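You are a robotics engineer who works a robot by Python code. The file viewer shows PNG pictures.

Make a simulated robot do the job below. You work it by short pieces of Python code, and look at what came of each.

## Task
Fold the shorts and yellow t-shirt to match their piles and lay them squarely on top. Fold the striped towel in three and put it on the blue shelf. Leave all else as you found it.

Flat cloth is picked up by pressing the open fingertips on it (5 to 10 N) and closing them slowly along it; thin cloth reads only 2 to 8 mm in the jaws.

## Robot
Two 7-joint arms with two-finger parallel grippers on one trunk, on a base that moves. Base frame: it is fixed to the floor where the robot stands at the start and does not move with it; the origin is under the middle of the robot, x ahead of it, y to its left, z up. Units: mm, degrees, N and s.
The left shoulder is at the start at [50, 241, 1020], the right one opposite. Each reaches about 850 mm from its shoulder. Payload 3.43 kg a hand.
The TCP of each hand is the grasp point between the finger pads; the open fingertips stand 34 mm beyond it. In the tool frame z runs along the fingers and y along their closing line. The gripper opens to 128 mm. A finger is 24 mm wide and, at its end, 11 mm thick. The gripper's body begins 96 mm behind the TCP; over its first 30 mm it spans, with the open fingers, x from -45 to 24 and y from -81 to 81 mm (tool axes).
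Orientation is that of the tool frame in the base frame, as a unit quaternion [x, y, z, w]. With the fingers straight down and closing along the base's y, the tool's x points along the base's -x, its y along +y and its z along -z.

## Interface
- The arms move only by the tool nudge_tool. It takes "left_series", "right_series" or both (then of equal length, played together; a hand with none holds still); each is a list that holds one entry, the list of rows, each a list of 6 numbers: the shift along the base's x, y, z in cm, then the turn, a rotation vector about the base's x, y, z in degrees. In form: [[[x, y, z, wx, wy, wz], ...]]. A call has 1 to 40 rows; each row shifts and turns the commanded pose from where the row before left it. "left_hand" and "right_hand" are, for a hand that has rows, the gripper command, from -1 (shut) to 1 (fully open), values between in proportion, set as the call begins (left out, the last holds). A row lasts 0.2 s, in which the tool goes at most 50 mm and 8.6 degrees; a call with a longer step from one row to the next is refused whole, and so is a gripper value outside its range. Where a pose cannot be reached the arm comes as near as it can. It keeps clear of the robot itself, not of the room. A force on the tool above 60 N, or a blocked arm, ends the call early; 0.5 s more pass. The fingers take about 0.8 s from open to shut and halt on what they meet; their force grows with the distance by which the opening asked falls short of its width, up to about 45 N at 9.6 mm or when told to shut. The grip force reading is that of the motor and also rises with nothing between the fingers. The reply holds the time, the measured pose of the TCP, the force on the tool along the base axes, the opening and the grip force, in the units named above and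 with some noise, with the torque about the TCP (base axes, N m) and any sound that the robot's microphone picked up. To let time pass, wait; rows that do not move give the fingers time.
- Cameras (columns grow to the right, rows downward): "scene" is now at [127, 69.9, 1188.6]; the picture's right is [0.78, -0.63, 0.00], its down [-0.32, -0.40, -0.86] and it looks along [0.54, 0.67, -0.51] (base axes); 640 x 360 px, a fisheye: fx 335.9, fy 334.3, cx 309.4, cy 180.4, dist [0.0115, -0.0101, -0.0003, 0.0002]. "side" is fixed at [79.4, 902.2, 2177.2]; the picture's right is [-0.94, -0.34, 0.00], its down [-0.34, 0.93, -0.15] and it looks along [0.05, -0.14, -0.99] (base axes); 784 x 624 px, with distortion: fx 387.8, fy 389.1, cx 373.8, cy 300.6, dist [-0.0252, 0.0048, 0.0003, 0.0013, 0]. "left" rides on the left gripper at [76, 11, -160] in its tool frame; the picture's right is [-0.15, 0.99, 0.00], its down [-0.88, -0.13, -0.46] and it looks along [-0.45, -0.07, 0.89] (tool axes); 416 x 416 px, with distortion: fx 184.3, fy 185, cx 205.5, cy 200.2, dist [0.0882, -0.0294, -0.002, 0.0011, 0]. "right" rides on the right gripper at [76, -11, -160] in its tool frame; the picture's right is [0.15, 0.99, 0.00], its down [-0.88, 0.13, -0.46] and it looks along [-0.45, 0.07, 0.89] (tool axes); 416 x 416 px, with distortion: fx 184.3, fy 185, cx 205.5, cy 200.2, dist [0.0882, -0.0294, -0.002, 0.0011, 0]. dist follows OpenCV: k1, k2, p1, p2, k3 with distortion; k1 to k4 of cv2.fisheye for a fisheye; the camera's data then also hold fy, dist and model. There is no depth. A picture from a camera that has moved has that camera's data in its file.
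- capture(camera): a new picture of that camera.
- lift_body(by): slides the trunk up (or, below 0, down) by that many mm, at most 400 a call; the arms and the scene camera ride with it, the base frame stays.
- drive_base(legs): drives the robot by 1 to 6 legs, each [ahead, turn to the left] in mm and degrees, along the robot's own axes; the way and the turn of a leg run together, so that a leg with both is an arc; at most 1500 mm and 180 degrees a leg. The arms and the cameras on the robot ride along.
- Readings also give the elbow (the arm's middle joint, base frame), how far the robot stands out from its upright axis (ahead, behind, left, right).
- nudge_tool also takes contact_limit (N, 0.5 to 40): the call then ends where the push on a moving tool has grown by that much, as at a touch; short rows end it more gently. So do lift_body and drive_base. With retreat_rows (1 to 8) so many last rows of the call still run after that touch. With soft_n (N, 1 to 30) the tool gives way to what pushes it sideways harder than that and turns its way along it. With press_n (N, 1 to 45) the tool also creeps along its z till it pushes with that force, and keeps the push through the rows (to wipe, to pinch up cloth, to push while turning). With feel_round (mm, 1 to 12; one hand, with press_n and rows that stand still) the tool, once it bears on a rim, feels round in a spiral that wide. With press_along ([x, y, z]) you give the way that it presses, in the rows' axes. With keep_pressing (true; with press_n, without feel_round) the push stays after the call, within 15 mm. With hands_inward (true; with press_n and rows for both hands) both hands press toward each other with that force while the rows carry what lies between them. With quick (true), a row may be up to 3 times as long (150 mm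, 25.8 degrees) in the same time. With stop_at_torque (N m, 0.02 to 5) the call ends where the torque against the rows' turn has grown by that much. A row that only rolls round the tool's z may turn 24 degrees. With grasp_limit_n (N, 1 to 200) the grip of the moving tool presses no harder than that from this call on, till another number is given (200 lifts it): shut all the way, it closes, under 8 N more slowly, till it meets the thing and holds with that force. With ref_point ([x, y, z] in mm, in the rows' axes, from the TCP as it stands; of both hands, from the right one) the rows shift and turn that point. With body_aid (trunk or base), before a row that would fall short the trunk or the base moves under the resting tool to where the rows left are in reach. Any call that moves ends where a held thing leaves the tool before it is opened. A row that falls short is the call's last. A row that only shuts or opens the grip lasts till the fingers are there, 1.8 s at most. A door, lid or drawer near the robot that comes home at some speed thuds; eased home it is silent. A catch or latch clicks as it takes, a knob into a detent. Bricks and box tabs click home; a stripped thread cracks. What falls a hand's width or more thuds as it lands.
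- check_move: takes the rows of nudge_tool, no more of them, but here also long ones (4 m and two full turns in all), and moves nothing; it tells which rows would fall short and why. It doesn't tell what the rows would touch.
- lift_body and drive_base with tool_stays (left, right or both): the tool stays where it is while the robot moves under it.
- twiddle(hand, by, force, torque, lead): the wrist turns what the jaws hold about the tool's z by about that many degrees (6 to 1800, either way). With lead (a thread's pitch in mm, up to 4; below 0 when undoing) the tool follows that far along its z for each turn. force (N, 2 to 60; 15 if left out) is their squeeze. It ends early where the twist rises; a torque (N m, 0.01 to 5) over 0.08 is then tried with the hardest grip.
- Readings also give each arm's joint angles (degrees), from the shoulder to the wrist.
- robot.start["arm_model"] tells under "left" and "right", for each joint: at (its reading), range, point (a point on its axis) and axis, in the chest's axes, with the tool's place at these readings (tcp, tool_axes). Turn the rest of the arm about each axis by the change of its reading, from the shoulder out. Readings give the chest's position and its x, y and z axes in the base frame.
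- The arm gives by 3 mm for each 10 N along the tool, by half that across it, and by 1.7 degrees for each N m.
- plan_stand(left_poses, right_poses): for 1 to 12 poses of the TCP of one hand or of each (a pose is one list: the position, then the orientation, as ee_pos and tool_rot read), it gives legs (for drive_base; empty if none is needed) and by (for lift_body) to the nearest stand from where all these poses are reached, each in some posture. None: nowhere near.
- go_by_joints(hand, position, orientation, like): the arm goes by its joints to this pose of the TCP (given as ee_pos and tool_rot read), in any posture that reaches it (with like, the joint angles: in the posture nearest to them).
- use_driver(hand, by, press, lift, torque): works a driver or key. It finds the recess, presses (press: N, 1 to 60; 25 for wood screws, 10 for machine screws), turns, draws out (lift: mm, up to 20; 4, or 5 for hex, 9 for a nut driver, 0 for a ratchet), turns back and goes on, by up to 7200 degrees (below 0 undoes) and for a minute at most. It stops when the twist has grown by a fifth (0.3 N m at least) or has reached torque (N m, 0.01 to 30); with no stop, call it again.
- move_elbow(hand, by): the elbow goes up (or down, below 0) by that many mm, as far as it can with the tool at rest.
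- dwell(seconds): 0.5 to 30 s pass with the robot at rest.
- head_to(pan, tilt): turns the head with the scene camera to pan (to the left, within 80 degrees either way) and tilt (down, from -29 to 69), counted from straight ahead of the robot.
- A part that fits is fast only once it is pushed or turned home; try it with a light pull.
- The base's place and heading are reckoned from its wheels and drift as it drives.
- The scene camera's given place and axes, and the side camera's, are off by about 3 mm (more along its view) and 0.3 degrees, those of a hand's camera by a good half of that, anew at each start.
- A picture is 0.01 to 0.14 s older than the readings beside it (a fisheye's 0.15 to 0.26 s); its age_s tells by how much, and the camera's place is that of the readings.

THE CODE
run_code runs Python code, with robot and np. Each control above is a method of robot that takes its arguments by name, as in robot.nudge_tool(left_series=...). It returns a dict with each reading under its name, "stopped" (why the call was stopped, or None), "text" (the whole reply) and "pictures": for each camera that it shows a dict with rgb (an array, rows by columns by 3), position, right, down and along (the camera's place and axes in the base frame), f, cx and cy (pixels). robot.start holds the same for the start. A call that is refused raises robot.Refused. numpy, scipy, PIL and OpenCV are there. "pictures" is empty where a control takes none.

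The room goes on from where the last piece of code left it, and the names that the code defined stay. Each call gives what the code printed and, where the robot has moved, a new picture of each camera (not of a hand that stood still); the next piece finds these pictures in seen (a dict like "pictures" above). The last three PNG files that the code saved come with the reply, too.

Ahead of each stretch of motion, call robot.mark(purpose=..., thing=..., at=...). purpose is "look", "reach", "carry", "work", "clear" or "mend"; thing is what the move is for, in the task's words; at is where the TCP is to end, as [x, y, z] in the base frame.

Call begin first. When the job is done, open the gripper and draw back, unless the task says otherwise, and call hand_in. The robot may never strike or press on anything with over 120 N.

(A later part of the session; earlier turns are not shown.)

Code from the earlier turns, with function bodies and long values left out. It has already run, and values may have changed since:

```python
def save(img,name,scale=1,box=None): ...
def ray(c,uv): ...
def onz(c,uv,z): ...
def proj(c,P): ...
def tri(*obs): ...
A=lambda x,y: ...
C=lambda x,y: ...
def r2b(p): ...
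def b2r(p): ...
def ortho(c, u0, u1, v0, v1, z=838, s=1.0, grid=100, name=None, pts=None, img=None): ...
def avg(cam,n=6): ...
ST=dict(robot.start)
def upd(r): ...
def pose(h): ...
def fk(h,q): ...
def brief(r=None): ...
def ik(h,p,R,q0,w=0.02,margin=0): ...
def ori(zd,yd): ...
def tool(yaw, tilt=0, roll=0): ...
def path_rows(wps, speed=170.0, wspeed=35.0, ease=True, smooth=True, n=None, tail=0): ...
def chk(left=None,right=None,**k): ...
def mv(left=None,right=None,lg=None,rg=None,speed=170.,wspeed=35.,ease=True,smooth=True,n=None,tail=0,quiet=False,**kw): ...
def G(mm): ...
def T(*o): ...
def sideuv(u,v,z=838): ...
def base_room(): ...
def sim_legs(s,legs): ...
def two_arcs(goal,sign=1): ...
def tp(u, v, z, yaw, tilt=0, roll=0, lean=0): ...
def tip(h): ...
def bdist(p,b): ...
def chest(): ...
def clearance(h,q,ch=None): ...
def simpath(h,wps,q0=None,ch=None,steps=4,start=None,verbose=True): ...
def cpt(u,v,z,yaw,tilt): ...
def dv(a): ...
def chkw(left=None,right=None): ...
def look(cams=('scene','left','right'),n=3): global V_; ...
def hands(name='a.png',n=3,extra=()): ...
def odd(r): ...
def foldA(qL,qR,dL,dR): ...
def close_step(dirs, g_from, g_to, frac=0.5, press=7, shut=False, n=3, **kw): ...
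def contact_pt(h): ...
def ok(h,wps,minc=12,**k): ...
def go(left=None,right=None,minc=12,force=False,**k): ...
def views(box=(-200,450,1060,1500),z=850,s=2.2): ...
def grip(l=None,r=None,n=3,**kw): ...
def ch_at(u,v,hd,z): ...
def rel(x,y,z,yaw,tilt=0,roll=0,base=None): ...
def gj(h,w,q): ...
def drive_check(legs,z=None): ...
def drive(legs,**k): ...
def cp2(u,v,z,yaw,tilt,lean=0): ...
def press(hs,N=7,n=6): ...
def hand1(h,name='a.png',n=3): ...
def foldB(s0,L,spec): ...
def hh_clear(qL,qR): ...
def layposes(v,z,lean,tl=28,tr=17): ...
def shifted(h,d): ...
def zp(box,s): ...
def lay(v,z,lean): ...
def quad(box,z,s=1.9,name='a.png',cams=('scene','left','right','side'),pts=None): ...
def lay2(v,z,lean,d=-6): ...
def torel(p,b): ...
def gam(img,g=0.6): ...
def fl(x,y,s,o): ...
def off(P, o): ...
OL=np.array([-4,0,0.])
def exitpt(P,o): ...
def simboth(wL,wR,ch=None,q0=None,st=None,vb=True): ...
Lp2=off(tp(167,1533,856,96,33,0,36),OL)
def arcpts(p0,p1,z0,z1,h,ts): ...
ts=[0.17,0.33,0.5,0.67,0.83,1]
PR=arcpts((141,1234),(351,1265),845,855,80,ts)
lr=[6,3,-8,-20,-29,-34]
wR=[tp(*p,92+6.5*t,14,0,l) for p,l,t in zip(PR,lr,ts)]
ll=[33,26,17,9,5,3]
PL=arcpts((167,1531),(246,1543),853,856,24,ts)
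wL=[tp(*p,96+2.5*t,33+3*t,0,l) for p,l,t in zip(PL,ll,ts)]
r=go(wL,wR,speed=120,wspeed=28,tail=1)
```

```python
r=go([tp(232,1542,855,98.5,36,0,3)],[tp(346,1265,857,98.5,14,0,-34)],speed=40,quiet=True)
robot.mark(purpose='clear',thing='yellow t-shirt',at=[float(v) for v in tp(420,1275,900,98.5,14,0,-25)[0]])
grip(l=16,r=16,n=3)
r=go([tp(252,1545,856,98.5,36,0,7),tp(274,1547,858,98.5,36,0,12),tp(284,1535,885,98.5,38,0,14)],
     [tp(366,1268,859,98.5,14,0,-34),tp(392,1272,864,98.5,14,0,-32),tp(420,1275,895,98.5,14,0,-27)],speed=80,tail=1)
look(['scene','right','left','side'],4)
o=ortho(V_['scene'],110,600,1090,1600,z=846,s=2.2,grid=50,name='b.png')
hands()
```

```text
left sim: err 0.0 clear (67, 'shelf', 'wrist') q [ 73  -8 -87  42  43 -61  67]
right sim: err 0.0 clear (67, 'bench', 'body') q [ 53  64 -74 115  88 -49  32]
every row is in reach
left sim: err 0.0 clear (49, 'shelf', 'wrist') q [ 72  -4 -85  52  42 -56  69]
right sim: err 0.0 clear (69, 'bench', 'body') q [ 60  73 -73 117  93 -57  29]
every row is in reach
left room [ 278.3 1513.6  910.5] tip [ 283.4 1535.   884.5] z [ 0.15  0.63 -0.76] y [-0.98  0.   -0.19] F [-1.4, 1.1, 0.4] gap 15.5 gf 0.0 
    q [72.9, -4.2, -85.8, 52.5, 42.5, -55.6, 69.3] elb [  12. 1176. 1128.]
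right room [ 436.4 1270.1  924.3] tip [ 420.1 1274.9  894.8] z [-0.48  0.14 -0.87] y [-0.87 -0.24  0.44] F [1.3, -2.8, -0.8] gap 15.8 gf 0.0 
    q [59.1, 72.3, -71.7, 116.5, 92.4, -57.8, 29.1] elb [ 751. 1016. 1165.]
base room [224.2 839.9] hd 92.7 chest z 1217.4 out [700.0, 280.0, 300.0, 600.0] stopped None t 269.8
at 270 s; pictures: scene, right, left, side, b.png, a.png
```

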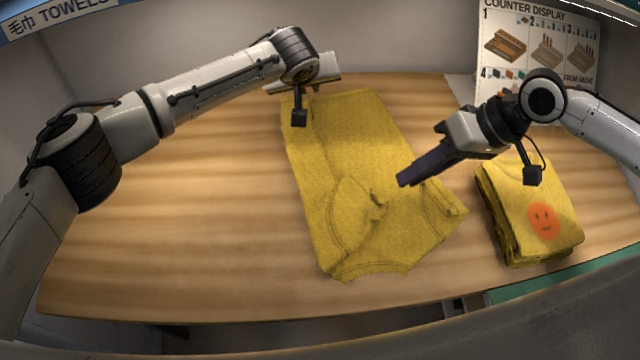

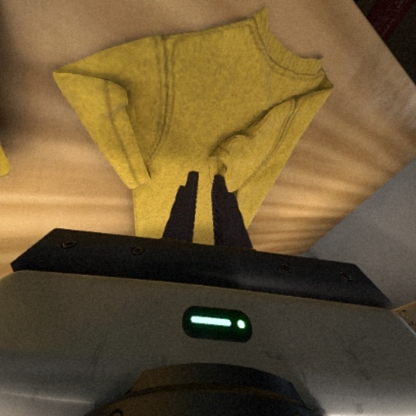

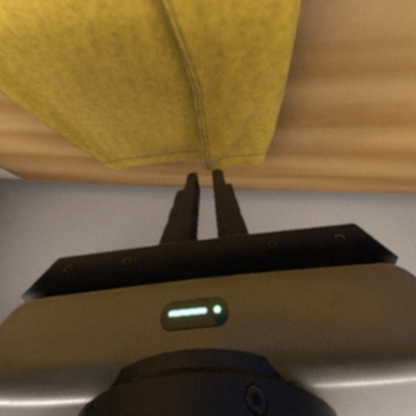

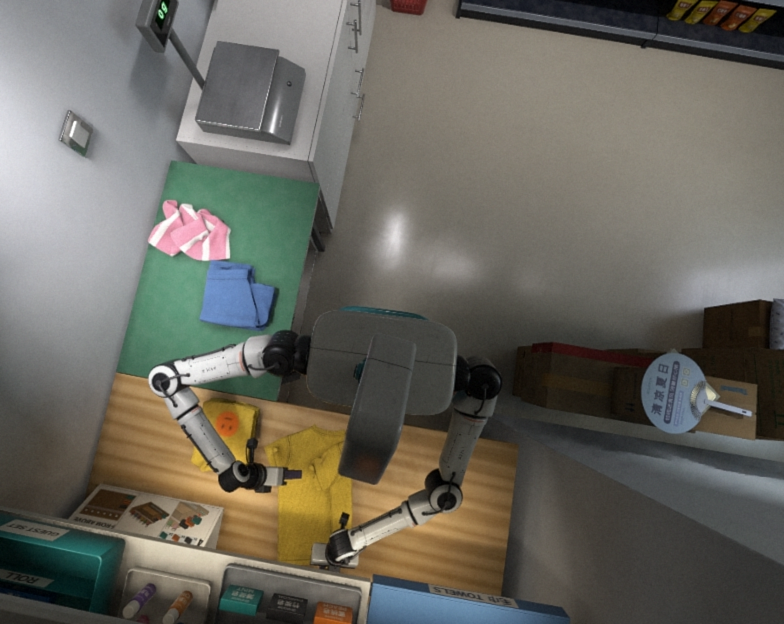

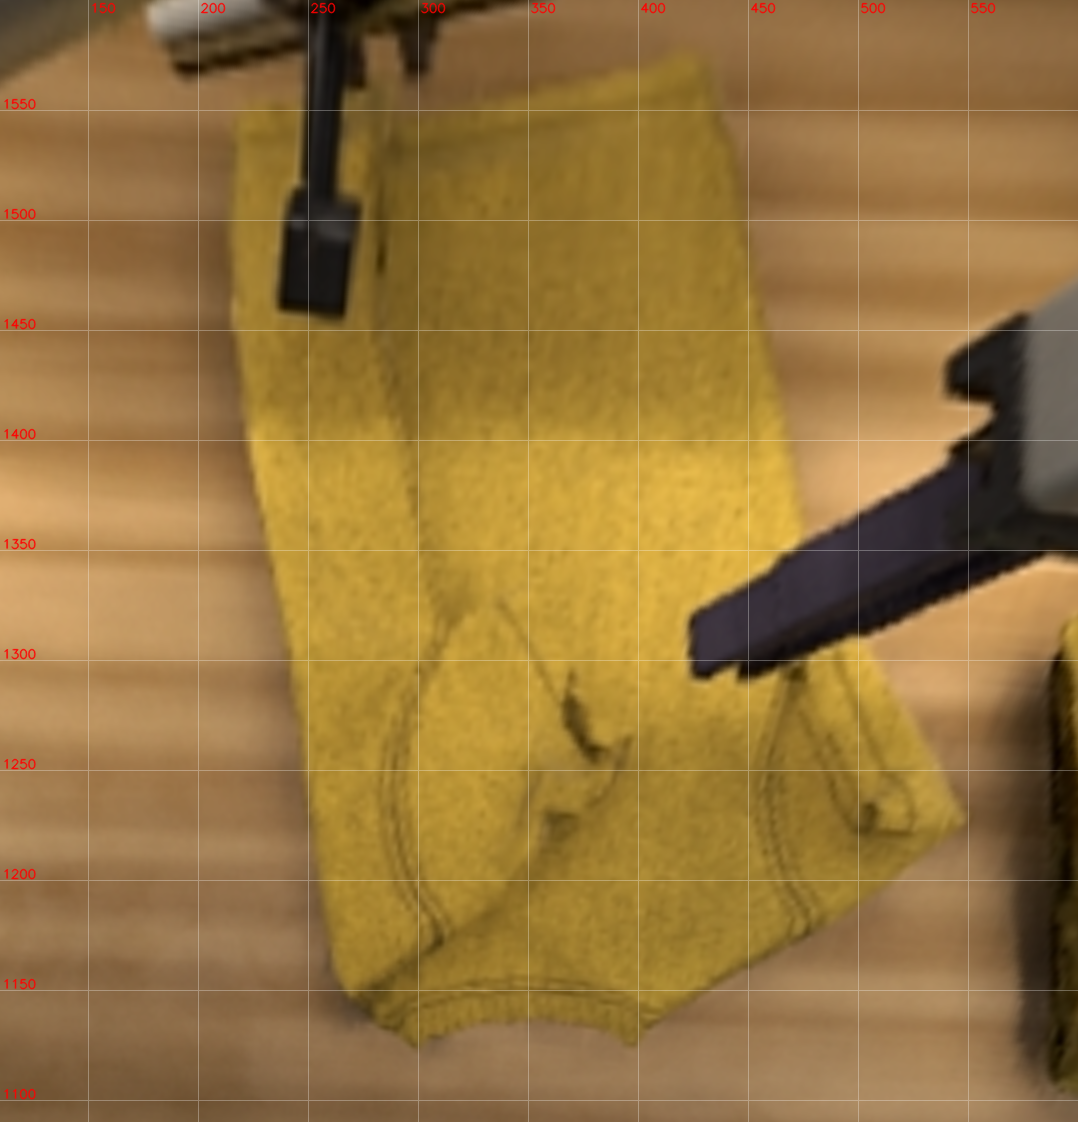

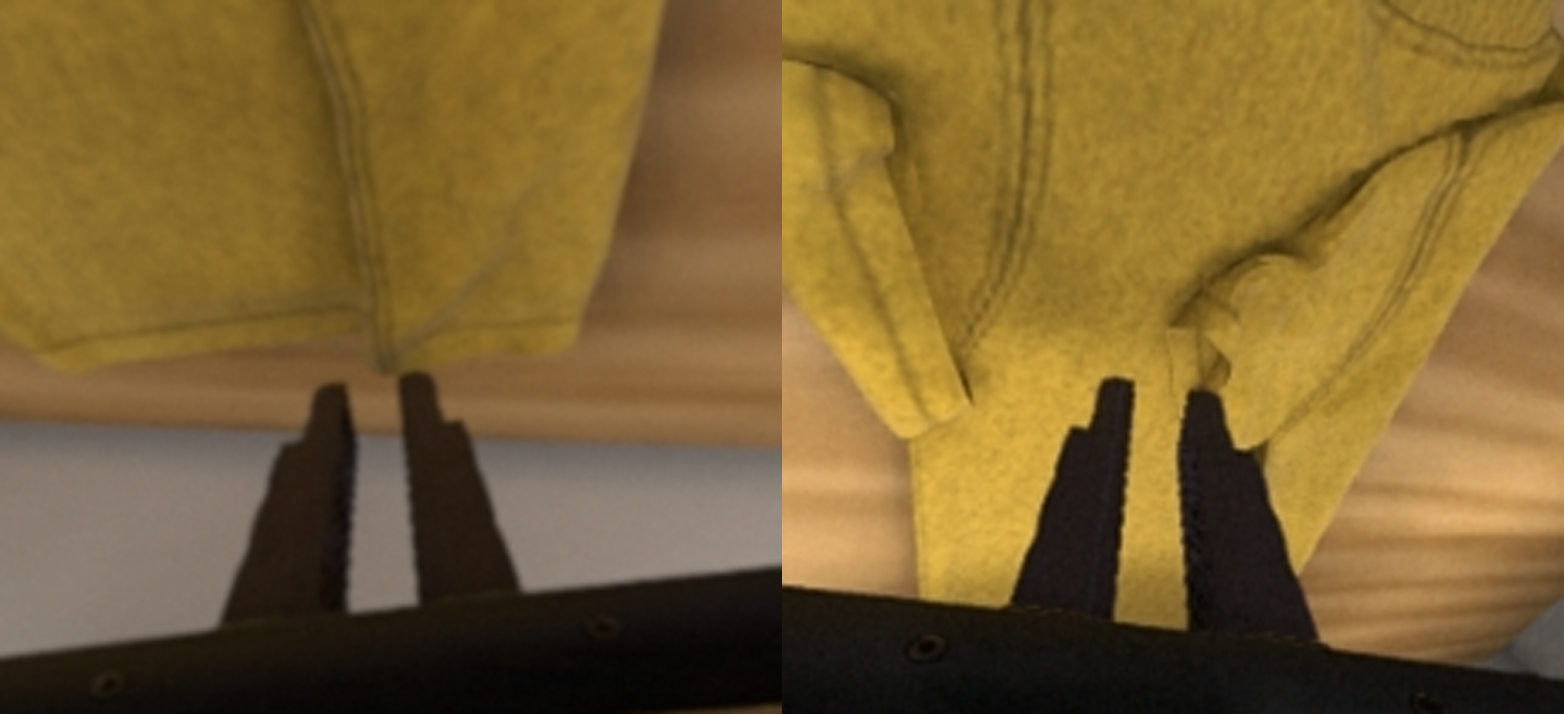

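```python
wR=[tp(465,1262,905,108,12,0,-12),tp(507,1252,890,118,8,0,0)]
wL=[tp(215,1420,915,98,32,0,8),tp(135,1270,935,98,18,0,0)]
_=simboth(wL,wR)
robot.mark(purpose='reach',thing='yellow t-shirt right sleeve',at=[float(v) for v in tp(510,1255,846,118,8)[0]])
r=go(wL,wR,speed=190,rg=G(40),lg=G(50))
look(['scene','right','side'],6)
o=ortho(V_['right'],430,610,1170,1350,z=848,s=5,grid=20,name='b.png')
o=ortho(V_['scene'],430,610,1170,1350,z=848,s=5,grid=20,name='c.png')
save(gam(V_['right']['rgb'][::-1,::-1],0.8),'a.png',5,(110,150,310,330))
```

```text
left q [ 75  14 -86  91  45 -79  82] err 0.0 elb [ -85. 1173. 1141.] (33, 'shelf', 'wrist')
right q [ 65  73 -72 121  85 -72  30] err 0.0 elb [ 751. 1018. 1176.] (78, 'shelf', 'wrist')
   hh 147.0 dist 297
left q [ 77  27 -81 118  62 -99  93] err 0.0 elb [-150. 1153. 1155.] (53, 'shelf', 'wrist')
right q [ 66  72 -75 123  76 -80  25] err 0.0 elb [ 750. 1021. 1176.] (80, 'shelf', 'wrist')
   hh 201.0 dist 369
left sim: err 0.0 clear (34, 'shelf', 'wrist') q [ 77  27 -82 118  63 -99  93]
right sim: err 0.0 clear (79, 'shelf', 'wrist') q [ 66  72 -75 123  76 -80  25]
every row is in reach
left room [ 136.9 1259.4  967.5] tip [ 135.5 1269.8  935.2] z [-0.04  0.31 -0.95] y [-0.99 -0.14 -0.  ] F [0.3, 1.2, -0.1] gap 49.7 gf 0.0 
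    q [76.5, 26.5, -81.2, 118.0, 62.3, -99.1, 92.4] elb [-149. 1153. 1154.]
right room [ 508.9 1247.6  924. ] tip [ 506.6 1251.8  890.3] z [-0.07  0.12 -0.99] y [-0.88 -0.47  0.  ] F [-0.5, 1.1, 2.2] gap 40.0 gf 0.0 
    q [64.7, 72.4, -73.7, 122.9, 76.2, -79.9, 24.7] elb [ 751. 1020. 1175.]
base room [224.2 839.9] hd 92.7 chest z 1217.6 out [450.0, 280.0, 420.0, 600.0] stopped None t 272.5
at 273 s; pictures: scene, right, left, side, b.png, c.png, a.png
```

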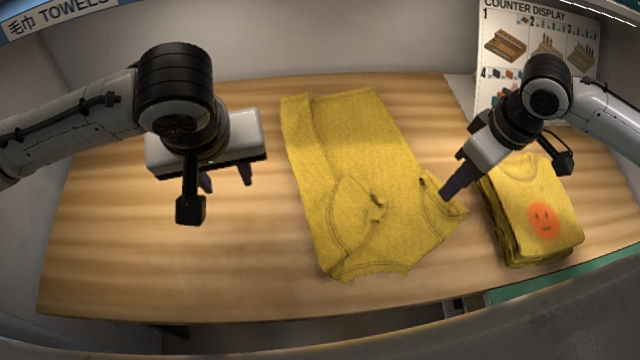

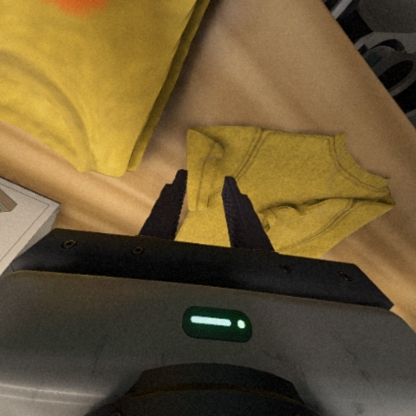

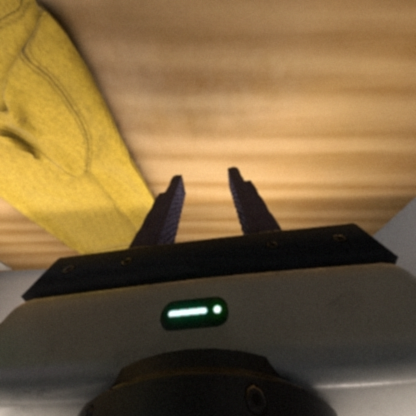

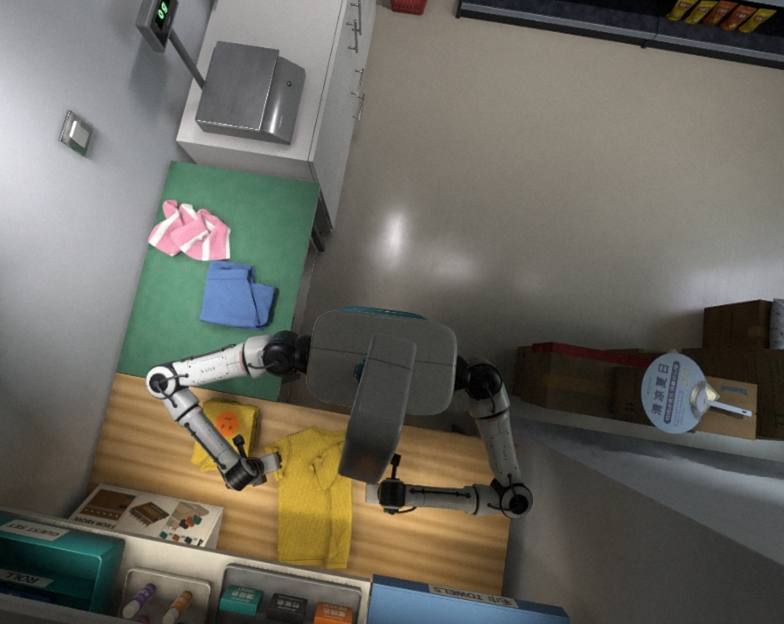

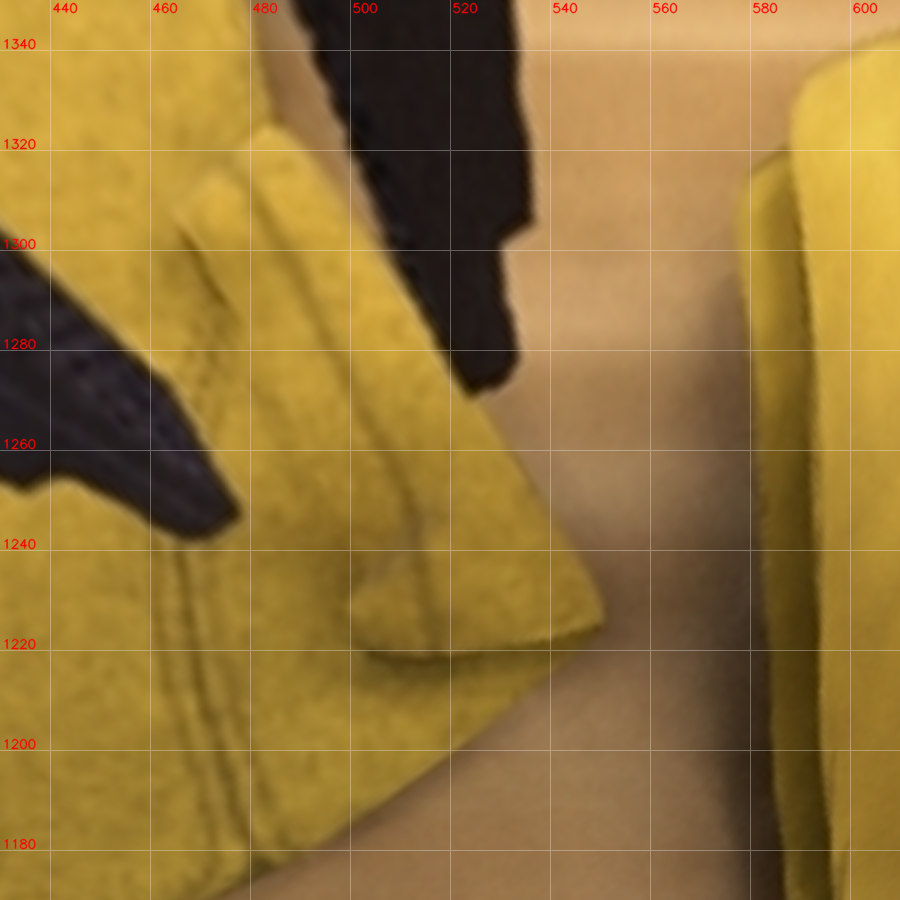

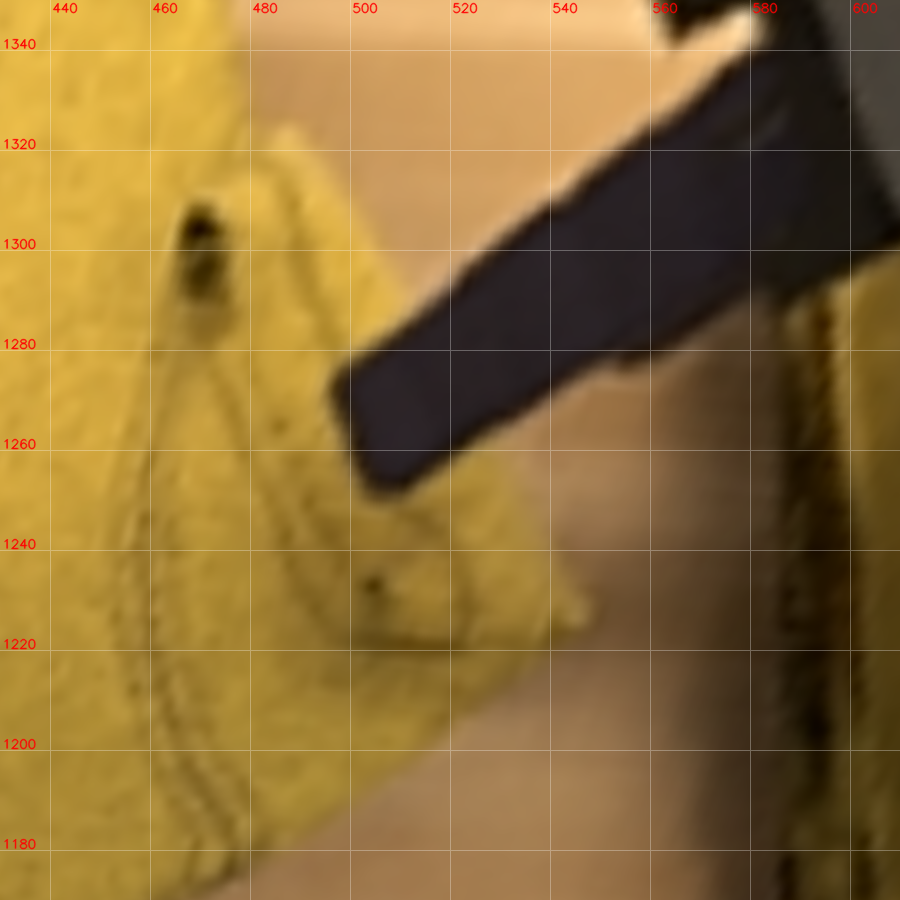

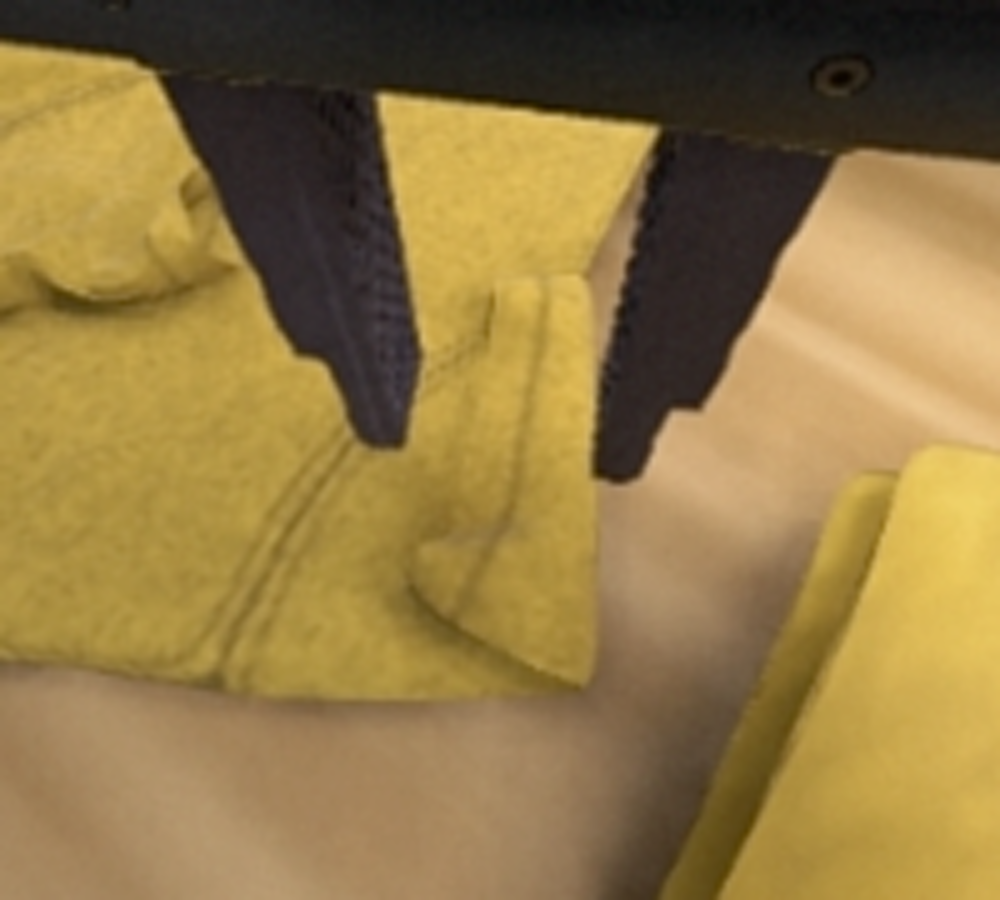

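```python
r=go(None,[tp(507,1240,862,115,4),tp(507,1239,848.5,115,3)],speed=60,quiet=True,rg=G(37))
if r:
    press(['right'],4,4); print(contact_pt('right'))
    look(['right'],2); save(gam(V_['right']['rgb'][::-1,::-1],0.8),'c.png',5,(130,170,290,320))
    close_step({'right':25},37,22,press=4)
    close_step({'right':25},22,10,press=4)
    close_step({'right':25},10,2,shut=True,n=5,grasp_limit_n=35,press=4)
    brief()
    r=go(None,[tp(514,1244,875,114,4)],speed=70,quiet=True,tail=1)
    look(['scene','right'],3)
    save(gam(V_['right']['rgb'][::-1,::-1],0.8),'a.png',5,(110,170,310,350))
    save(gam(V_['scene']['rgb'],0.8),'b.png',8,(390,150,500,270))
```

```text
right sim: err 0.0 clear (91, 'shelf', 'wrist') q [ 62  68 -77 120  73 -81  29]
every row is in reach
[ 512.08407825 1228.39549082  845.47772947]
left room [ 136.8 1259.4  967.6] tip [ 135.4 1269.8  935.3] z [-0.04  0.31 -0.95] y [-0.99 -0.14 -0.  ] F [0.4, 1.1, 0.0] gap 49.7 gf 0.0 
    q [76.5, 26.5, -81.2, 118.0, 62.3, -99.0, 92.4] elb [-149. 1153. 1154.]
right room [ 523.8 1244.6  879. ] tip [ 523.  1246.4  845.1] z [-0.02  0.05 -1.  ] y [-0.91 -0.42 -0.  ] F [-0.7, -1.2, 3.9] gap 2.5 gf 45.3 
    q [62.4, 70.0, -78.4, 117.5, 73.5, -78.6, 25.6] elb [ 745. 1029. 1164.]
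base room [224.2 839.9] hd 92.7 chest z 1217.7 out [450.0, 280.0, 420.0, 590.0] stopped None t 278.6
right sim: err 0.0 clear (85, 'shelf', 'wrist') q [ 65  71 -76 121  76 -82  28]
every row is in reach
at 280 s; pictures: scene, right, side, c.png, a.png, b.png
```

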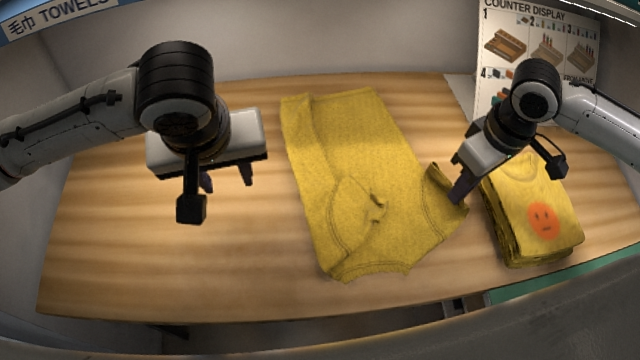

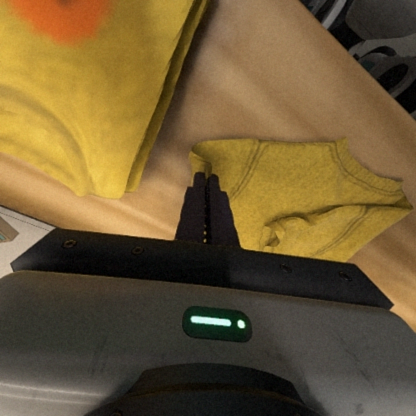

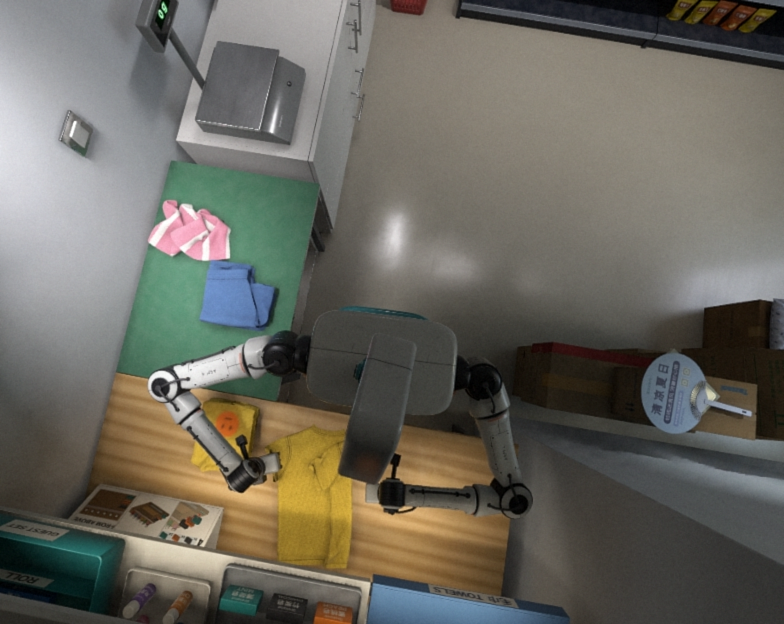

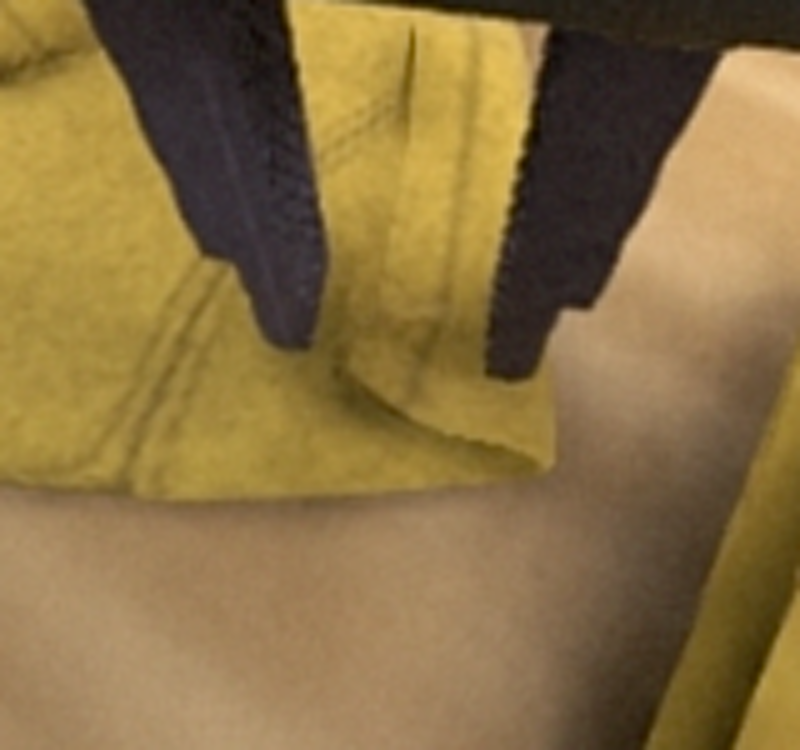

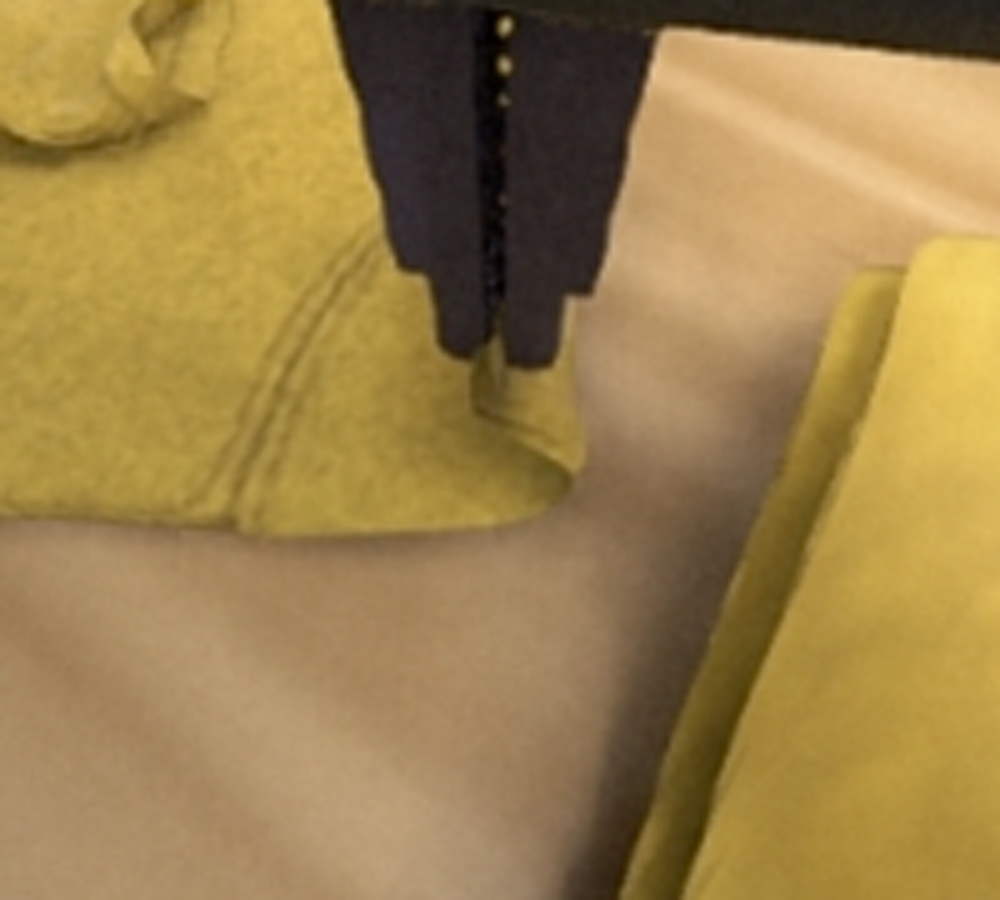

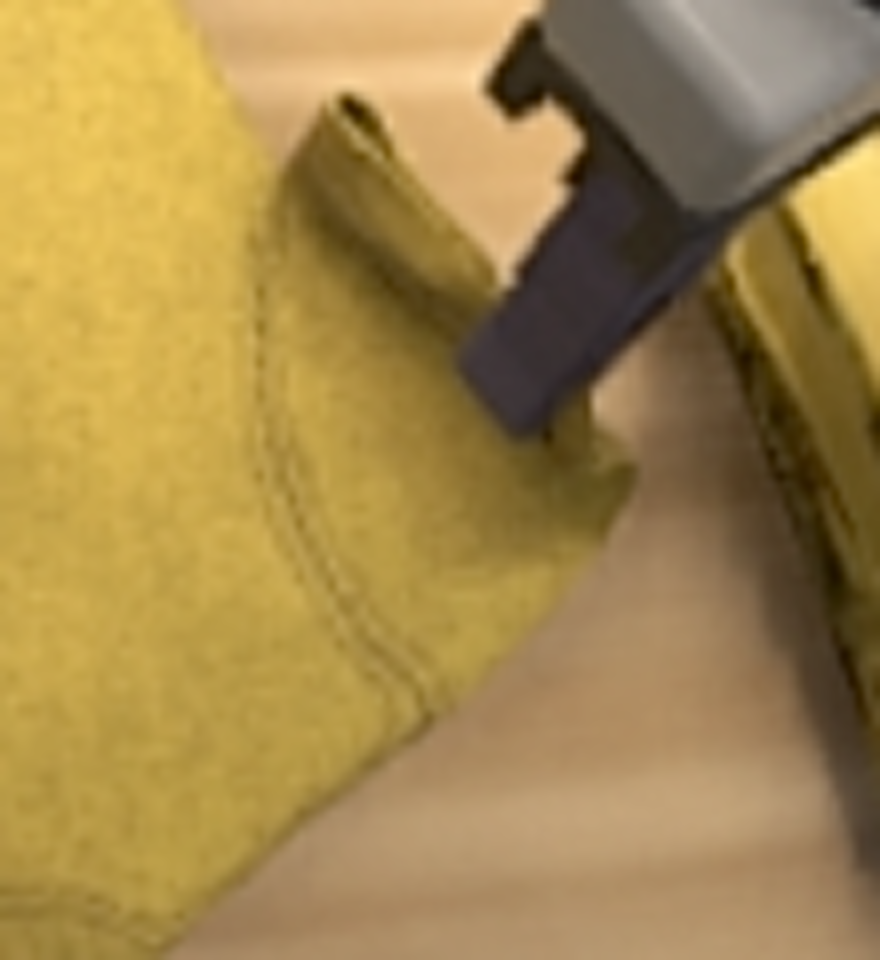

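```python
wR=[tp(505,1246,905,108,5),tp(470,1243,928,100,6),tp(425,1240,935,92,7),tp(378,1235,922,84,8),tp(338,1231,893,77,8),tp(317,1229,866,73,8)]
Lnow=pose('left')
_=simboth([Lnow]*6,wR,vb=False)
robot.mark(purpose='work',thing='yellow t-shirt: fold the right side in',at=[float(v) for v in wR[-1][0]])
r=go(None,wR,speed=120,wspeed=28,tail=1)
look(['scene','right','left','side'],4)
o=ortho(V_['scene'],150,550,1090,1600,z=846,s=2.1,grid=50,name='a.png')
o=ortho(V_['side'],150,550,1090,1600,z=846,s=2.1,grid=50,name='b.png')
o=ortho(V_['right'],150,550,1090,1400,z=846,s=2.5,grid=50,name='c.png')
```

```text
hh 188.0 dist 367
   hh 150.0 dist 335
   hh 103.0 dist 292
   hh 55.0 dist 246
   hh 16.0 dist 208
   hh 4.0 dist 193
right sim: err 0.0 clear (80, 'shelf', 'wrist') q [ 66  33 -81 119  62 -98 103]
every row is in reach
left room [ 136.9 1259.5  967.5] tip [ 135.6 1269.9  935.2] z [-0.04  0.31 -0.95] y [-0.99 -0.14 -0.  ] F [0.3, 0.9, 0.1] gap 49.7 gf 0.0 
    q [76.5, 26.5, -81.2, 118.0, 62.3, -99.0, 92.4] elb [-149. 1153. 1154.]
right room [ 316.2 1225.1  899.5] tip [ 317.7 1229.5  865.8] z [ 0.05  0.13 -0.99] y [-0.96  0.29 -0.01] F [-0.6, 0.1, 1.2] gap 2.5 gf 45.3 
    q [65.7, 32.3, -80.8, 119.1, 62.5, -98.2, 102.5] elb [ 602. 1159. 1108.]
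base room [224.2 839.8] hd 92.7 chest z 1217.6 out [450.0, 280.0, 420.0, 450.0] stopped None t 284.0
at 284 s; pictures: scene, right, side, a.png, b.png, c.png
```

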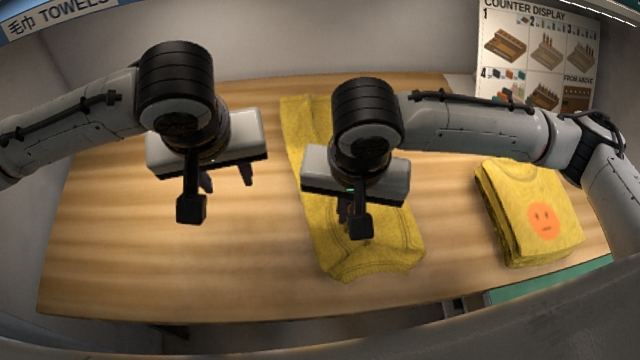

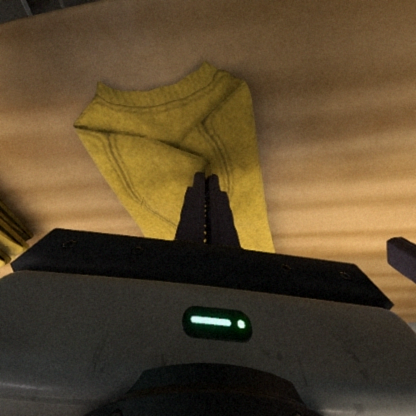

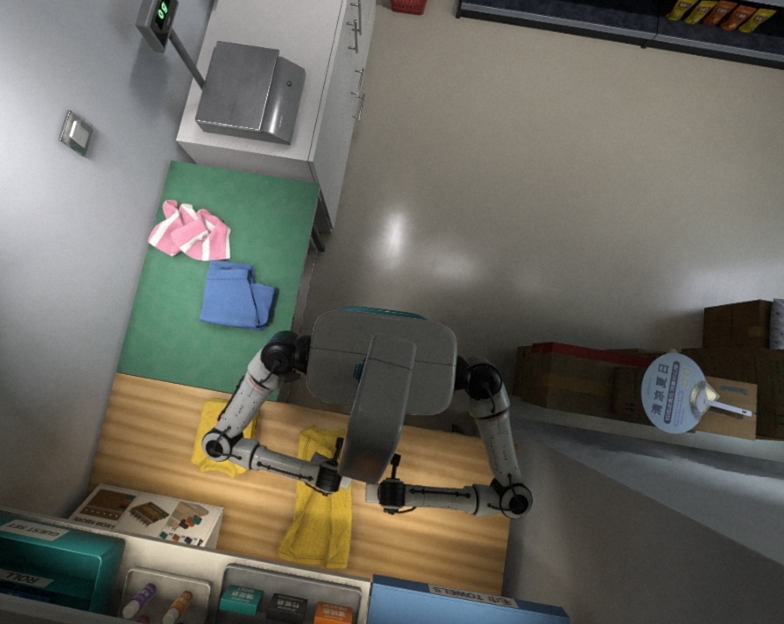

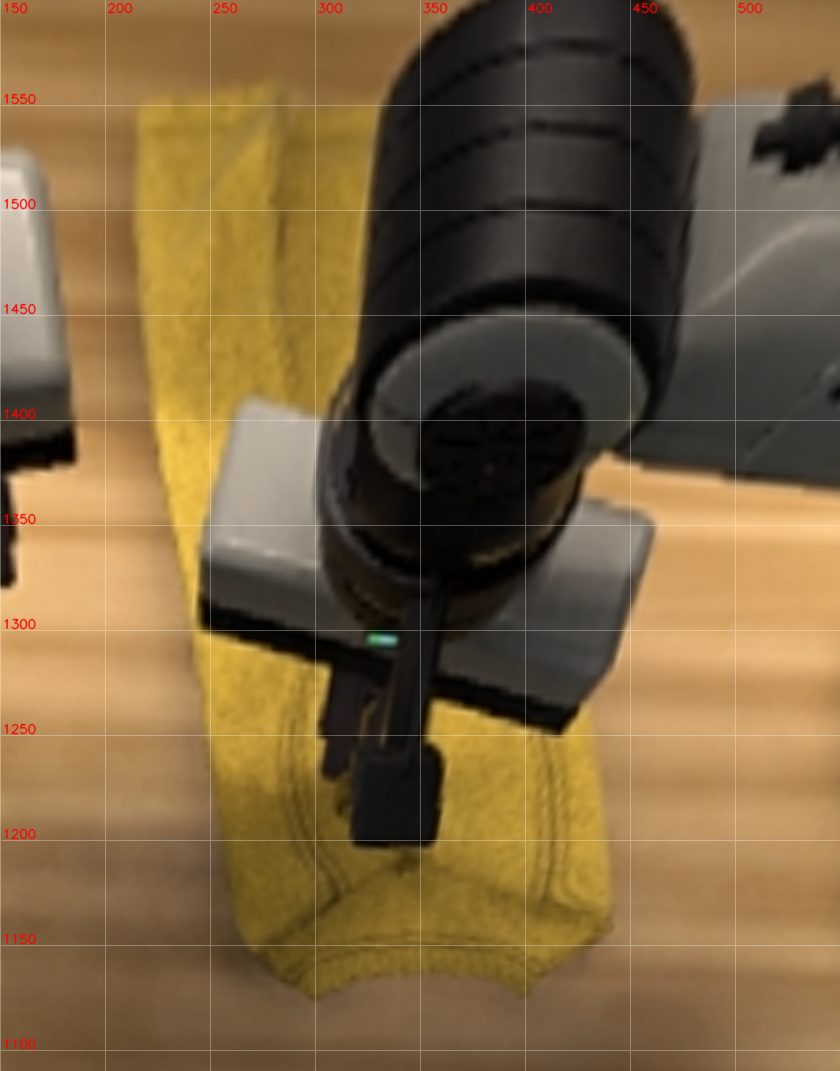

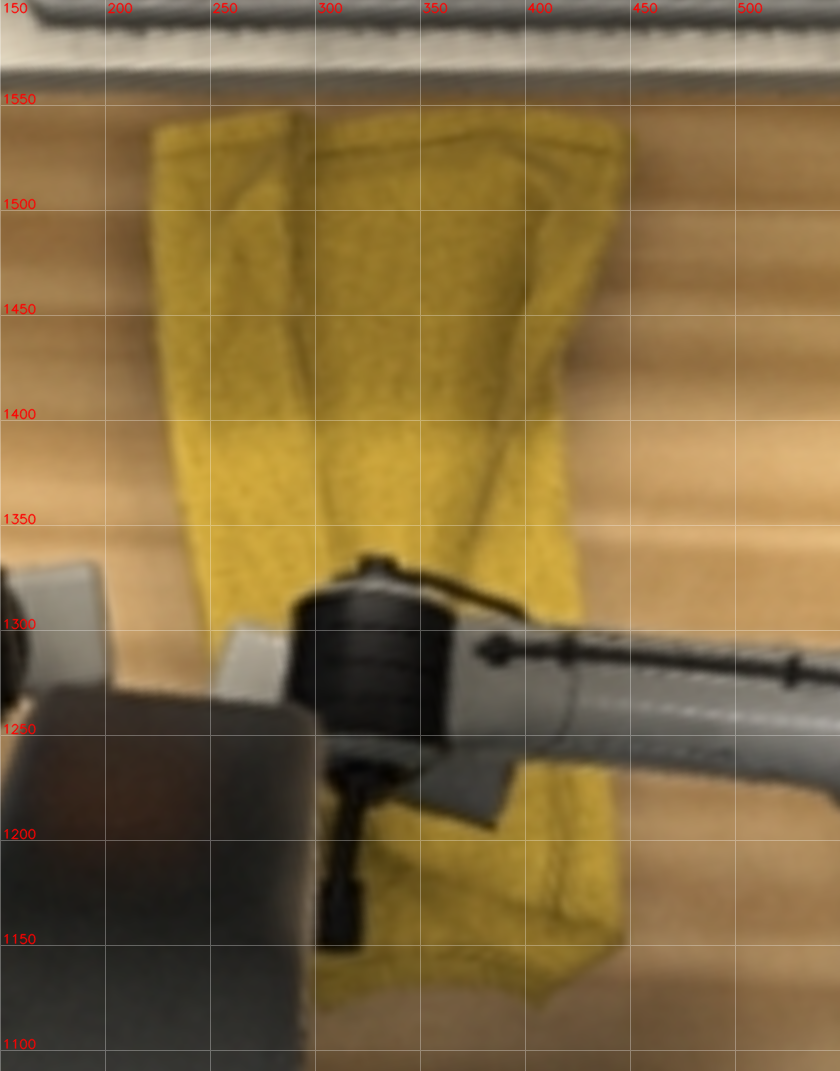

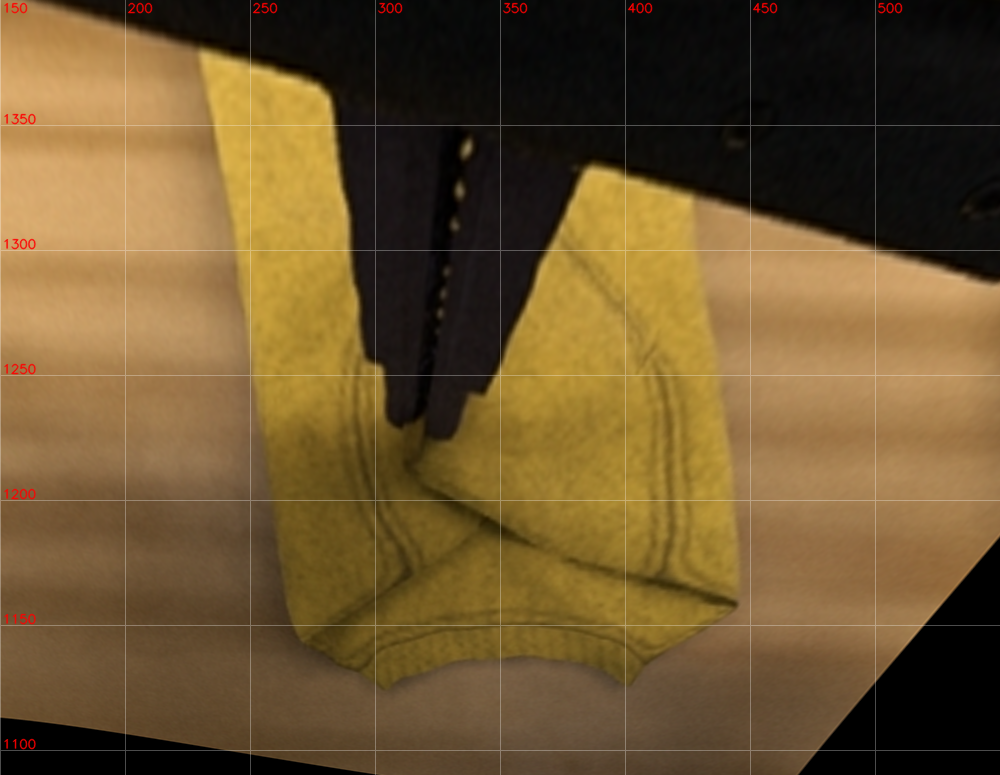

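```python
def go2(wL,wR,minhh=15,**k):
    qL=np.array(ST['left_joint angles']); qR=np.array(ST['right_joint angles']); pl,pr=pose('left'),pose('right')
    n=len(wL or wR); m=1e9
    for i in range(n):
        if wL: qL=simpath('left',[wL[i]],q0=qL,start=pl,verbose=False); pl=wL[i]
        if wR: qR=simpath('right',[wR[i]],q0=qR,start=pr,verbose=False); pr=wR[i]
        m=min(m,hh_clear(qL,qR))
    print('hh',m)
    if m<minhh: print('NOT MOVED (hands close)'); return None
    return go(wL,wR,**k)
r=go2([tp(75,1250,935,98,16)],[tp(309,1228,860,73,8,0,4)],speed=90,quiet=True)
if r:
    robot.mark(purpose='clear',thing='yellow t-shirt',at=[float(v) for v in tp(275,1235,900,75,10)[0]])
    grip(r=18,n=3)
    r=go2(None,[tp(292,1231,861,73,8,0,4),tp(276,1236,866,73,8,0,4),tp(280,1250,905,78,12,0,2)],speed=80,quiet=True)
    robot.mark(purpose='reach',thing='yellow t-shirt right hem corner',at=[float(v) for v in cp2(425,1515,842,92,34)[0]])
    if r: r=go2(None,[tp(360,1380,915,86,30),tp(425,1500,900,92,37)],speed=190,rg=G(46))
look(['scene','right','side'],4)
o=ortho(V_['scene'],150,550,1090,1600,z=846,s=2.1,grid=50,name='a.png')
o=ortho(V_['right'],330,510,1400,1600,z=848,s=5,grid=20,name='c.png')
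save(gam(V_['right']['rgb'][::-1,::-1],0.8),'b.png',4,(90,170,330,400))
```

```text
hh 45.0
left sim: err 0.0 clear (78, 'lwall', 'elbow') q [ 75  39 -79 126  65 -97  88]
right sim: err 0.0 clear (119, 'shelf', 'wrist') q [  66   27  -82  115   63 -101  104]
every row is in reach
hh 10.0
NOT MOVED (hands close)
at 291 s; pictures: scene, right, left, side, a.png, c.png, b.png
```

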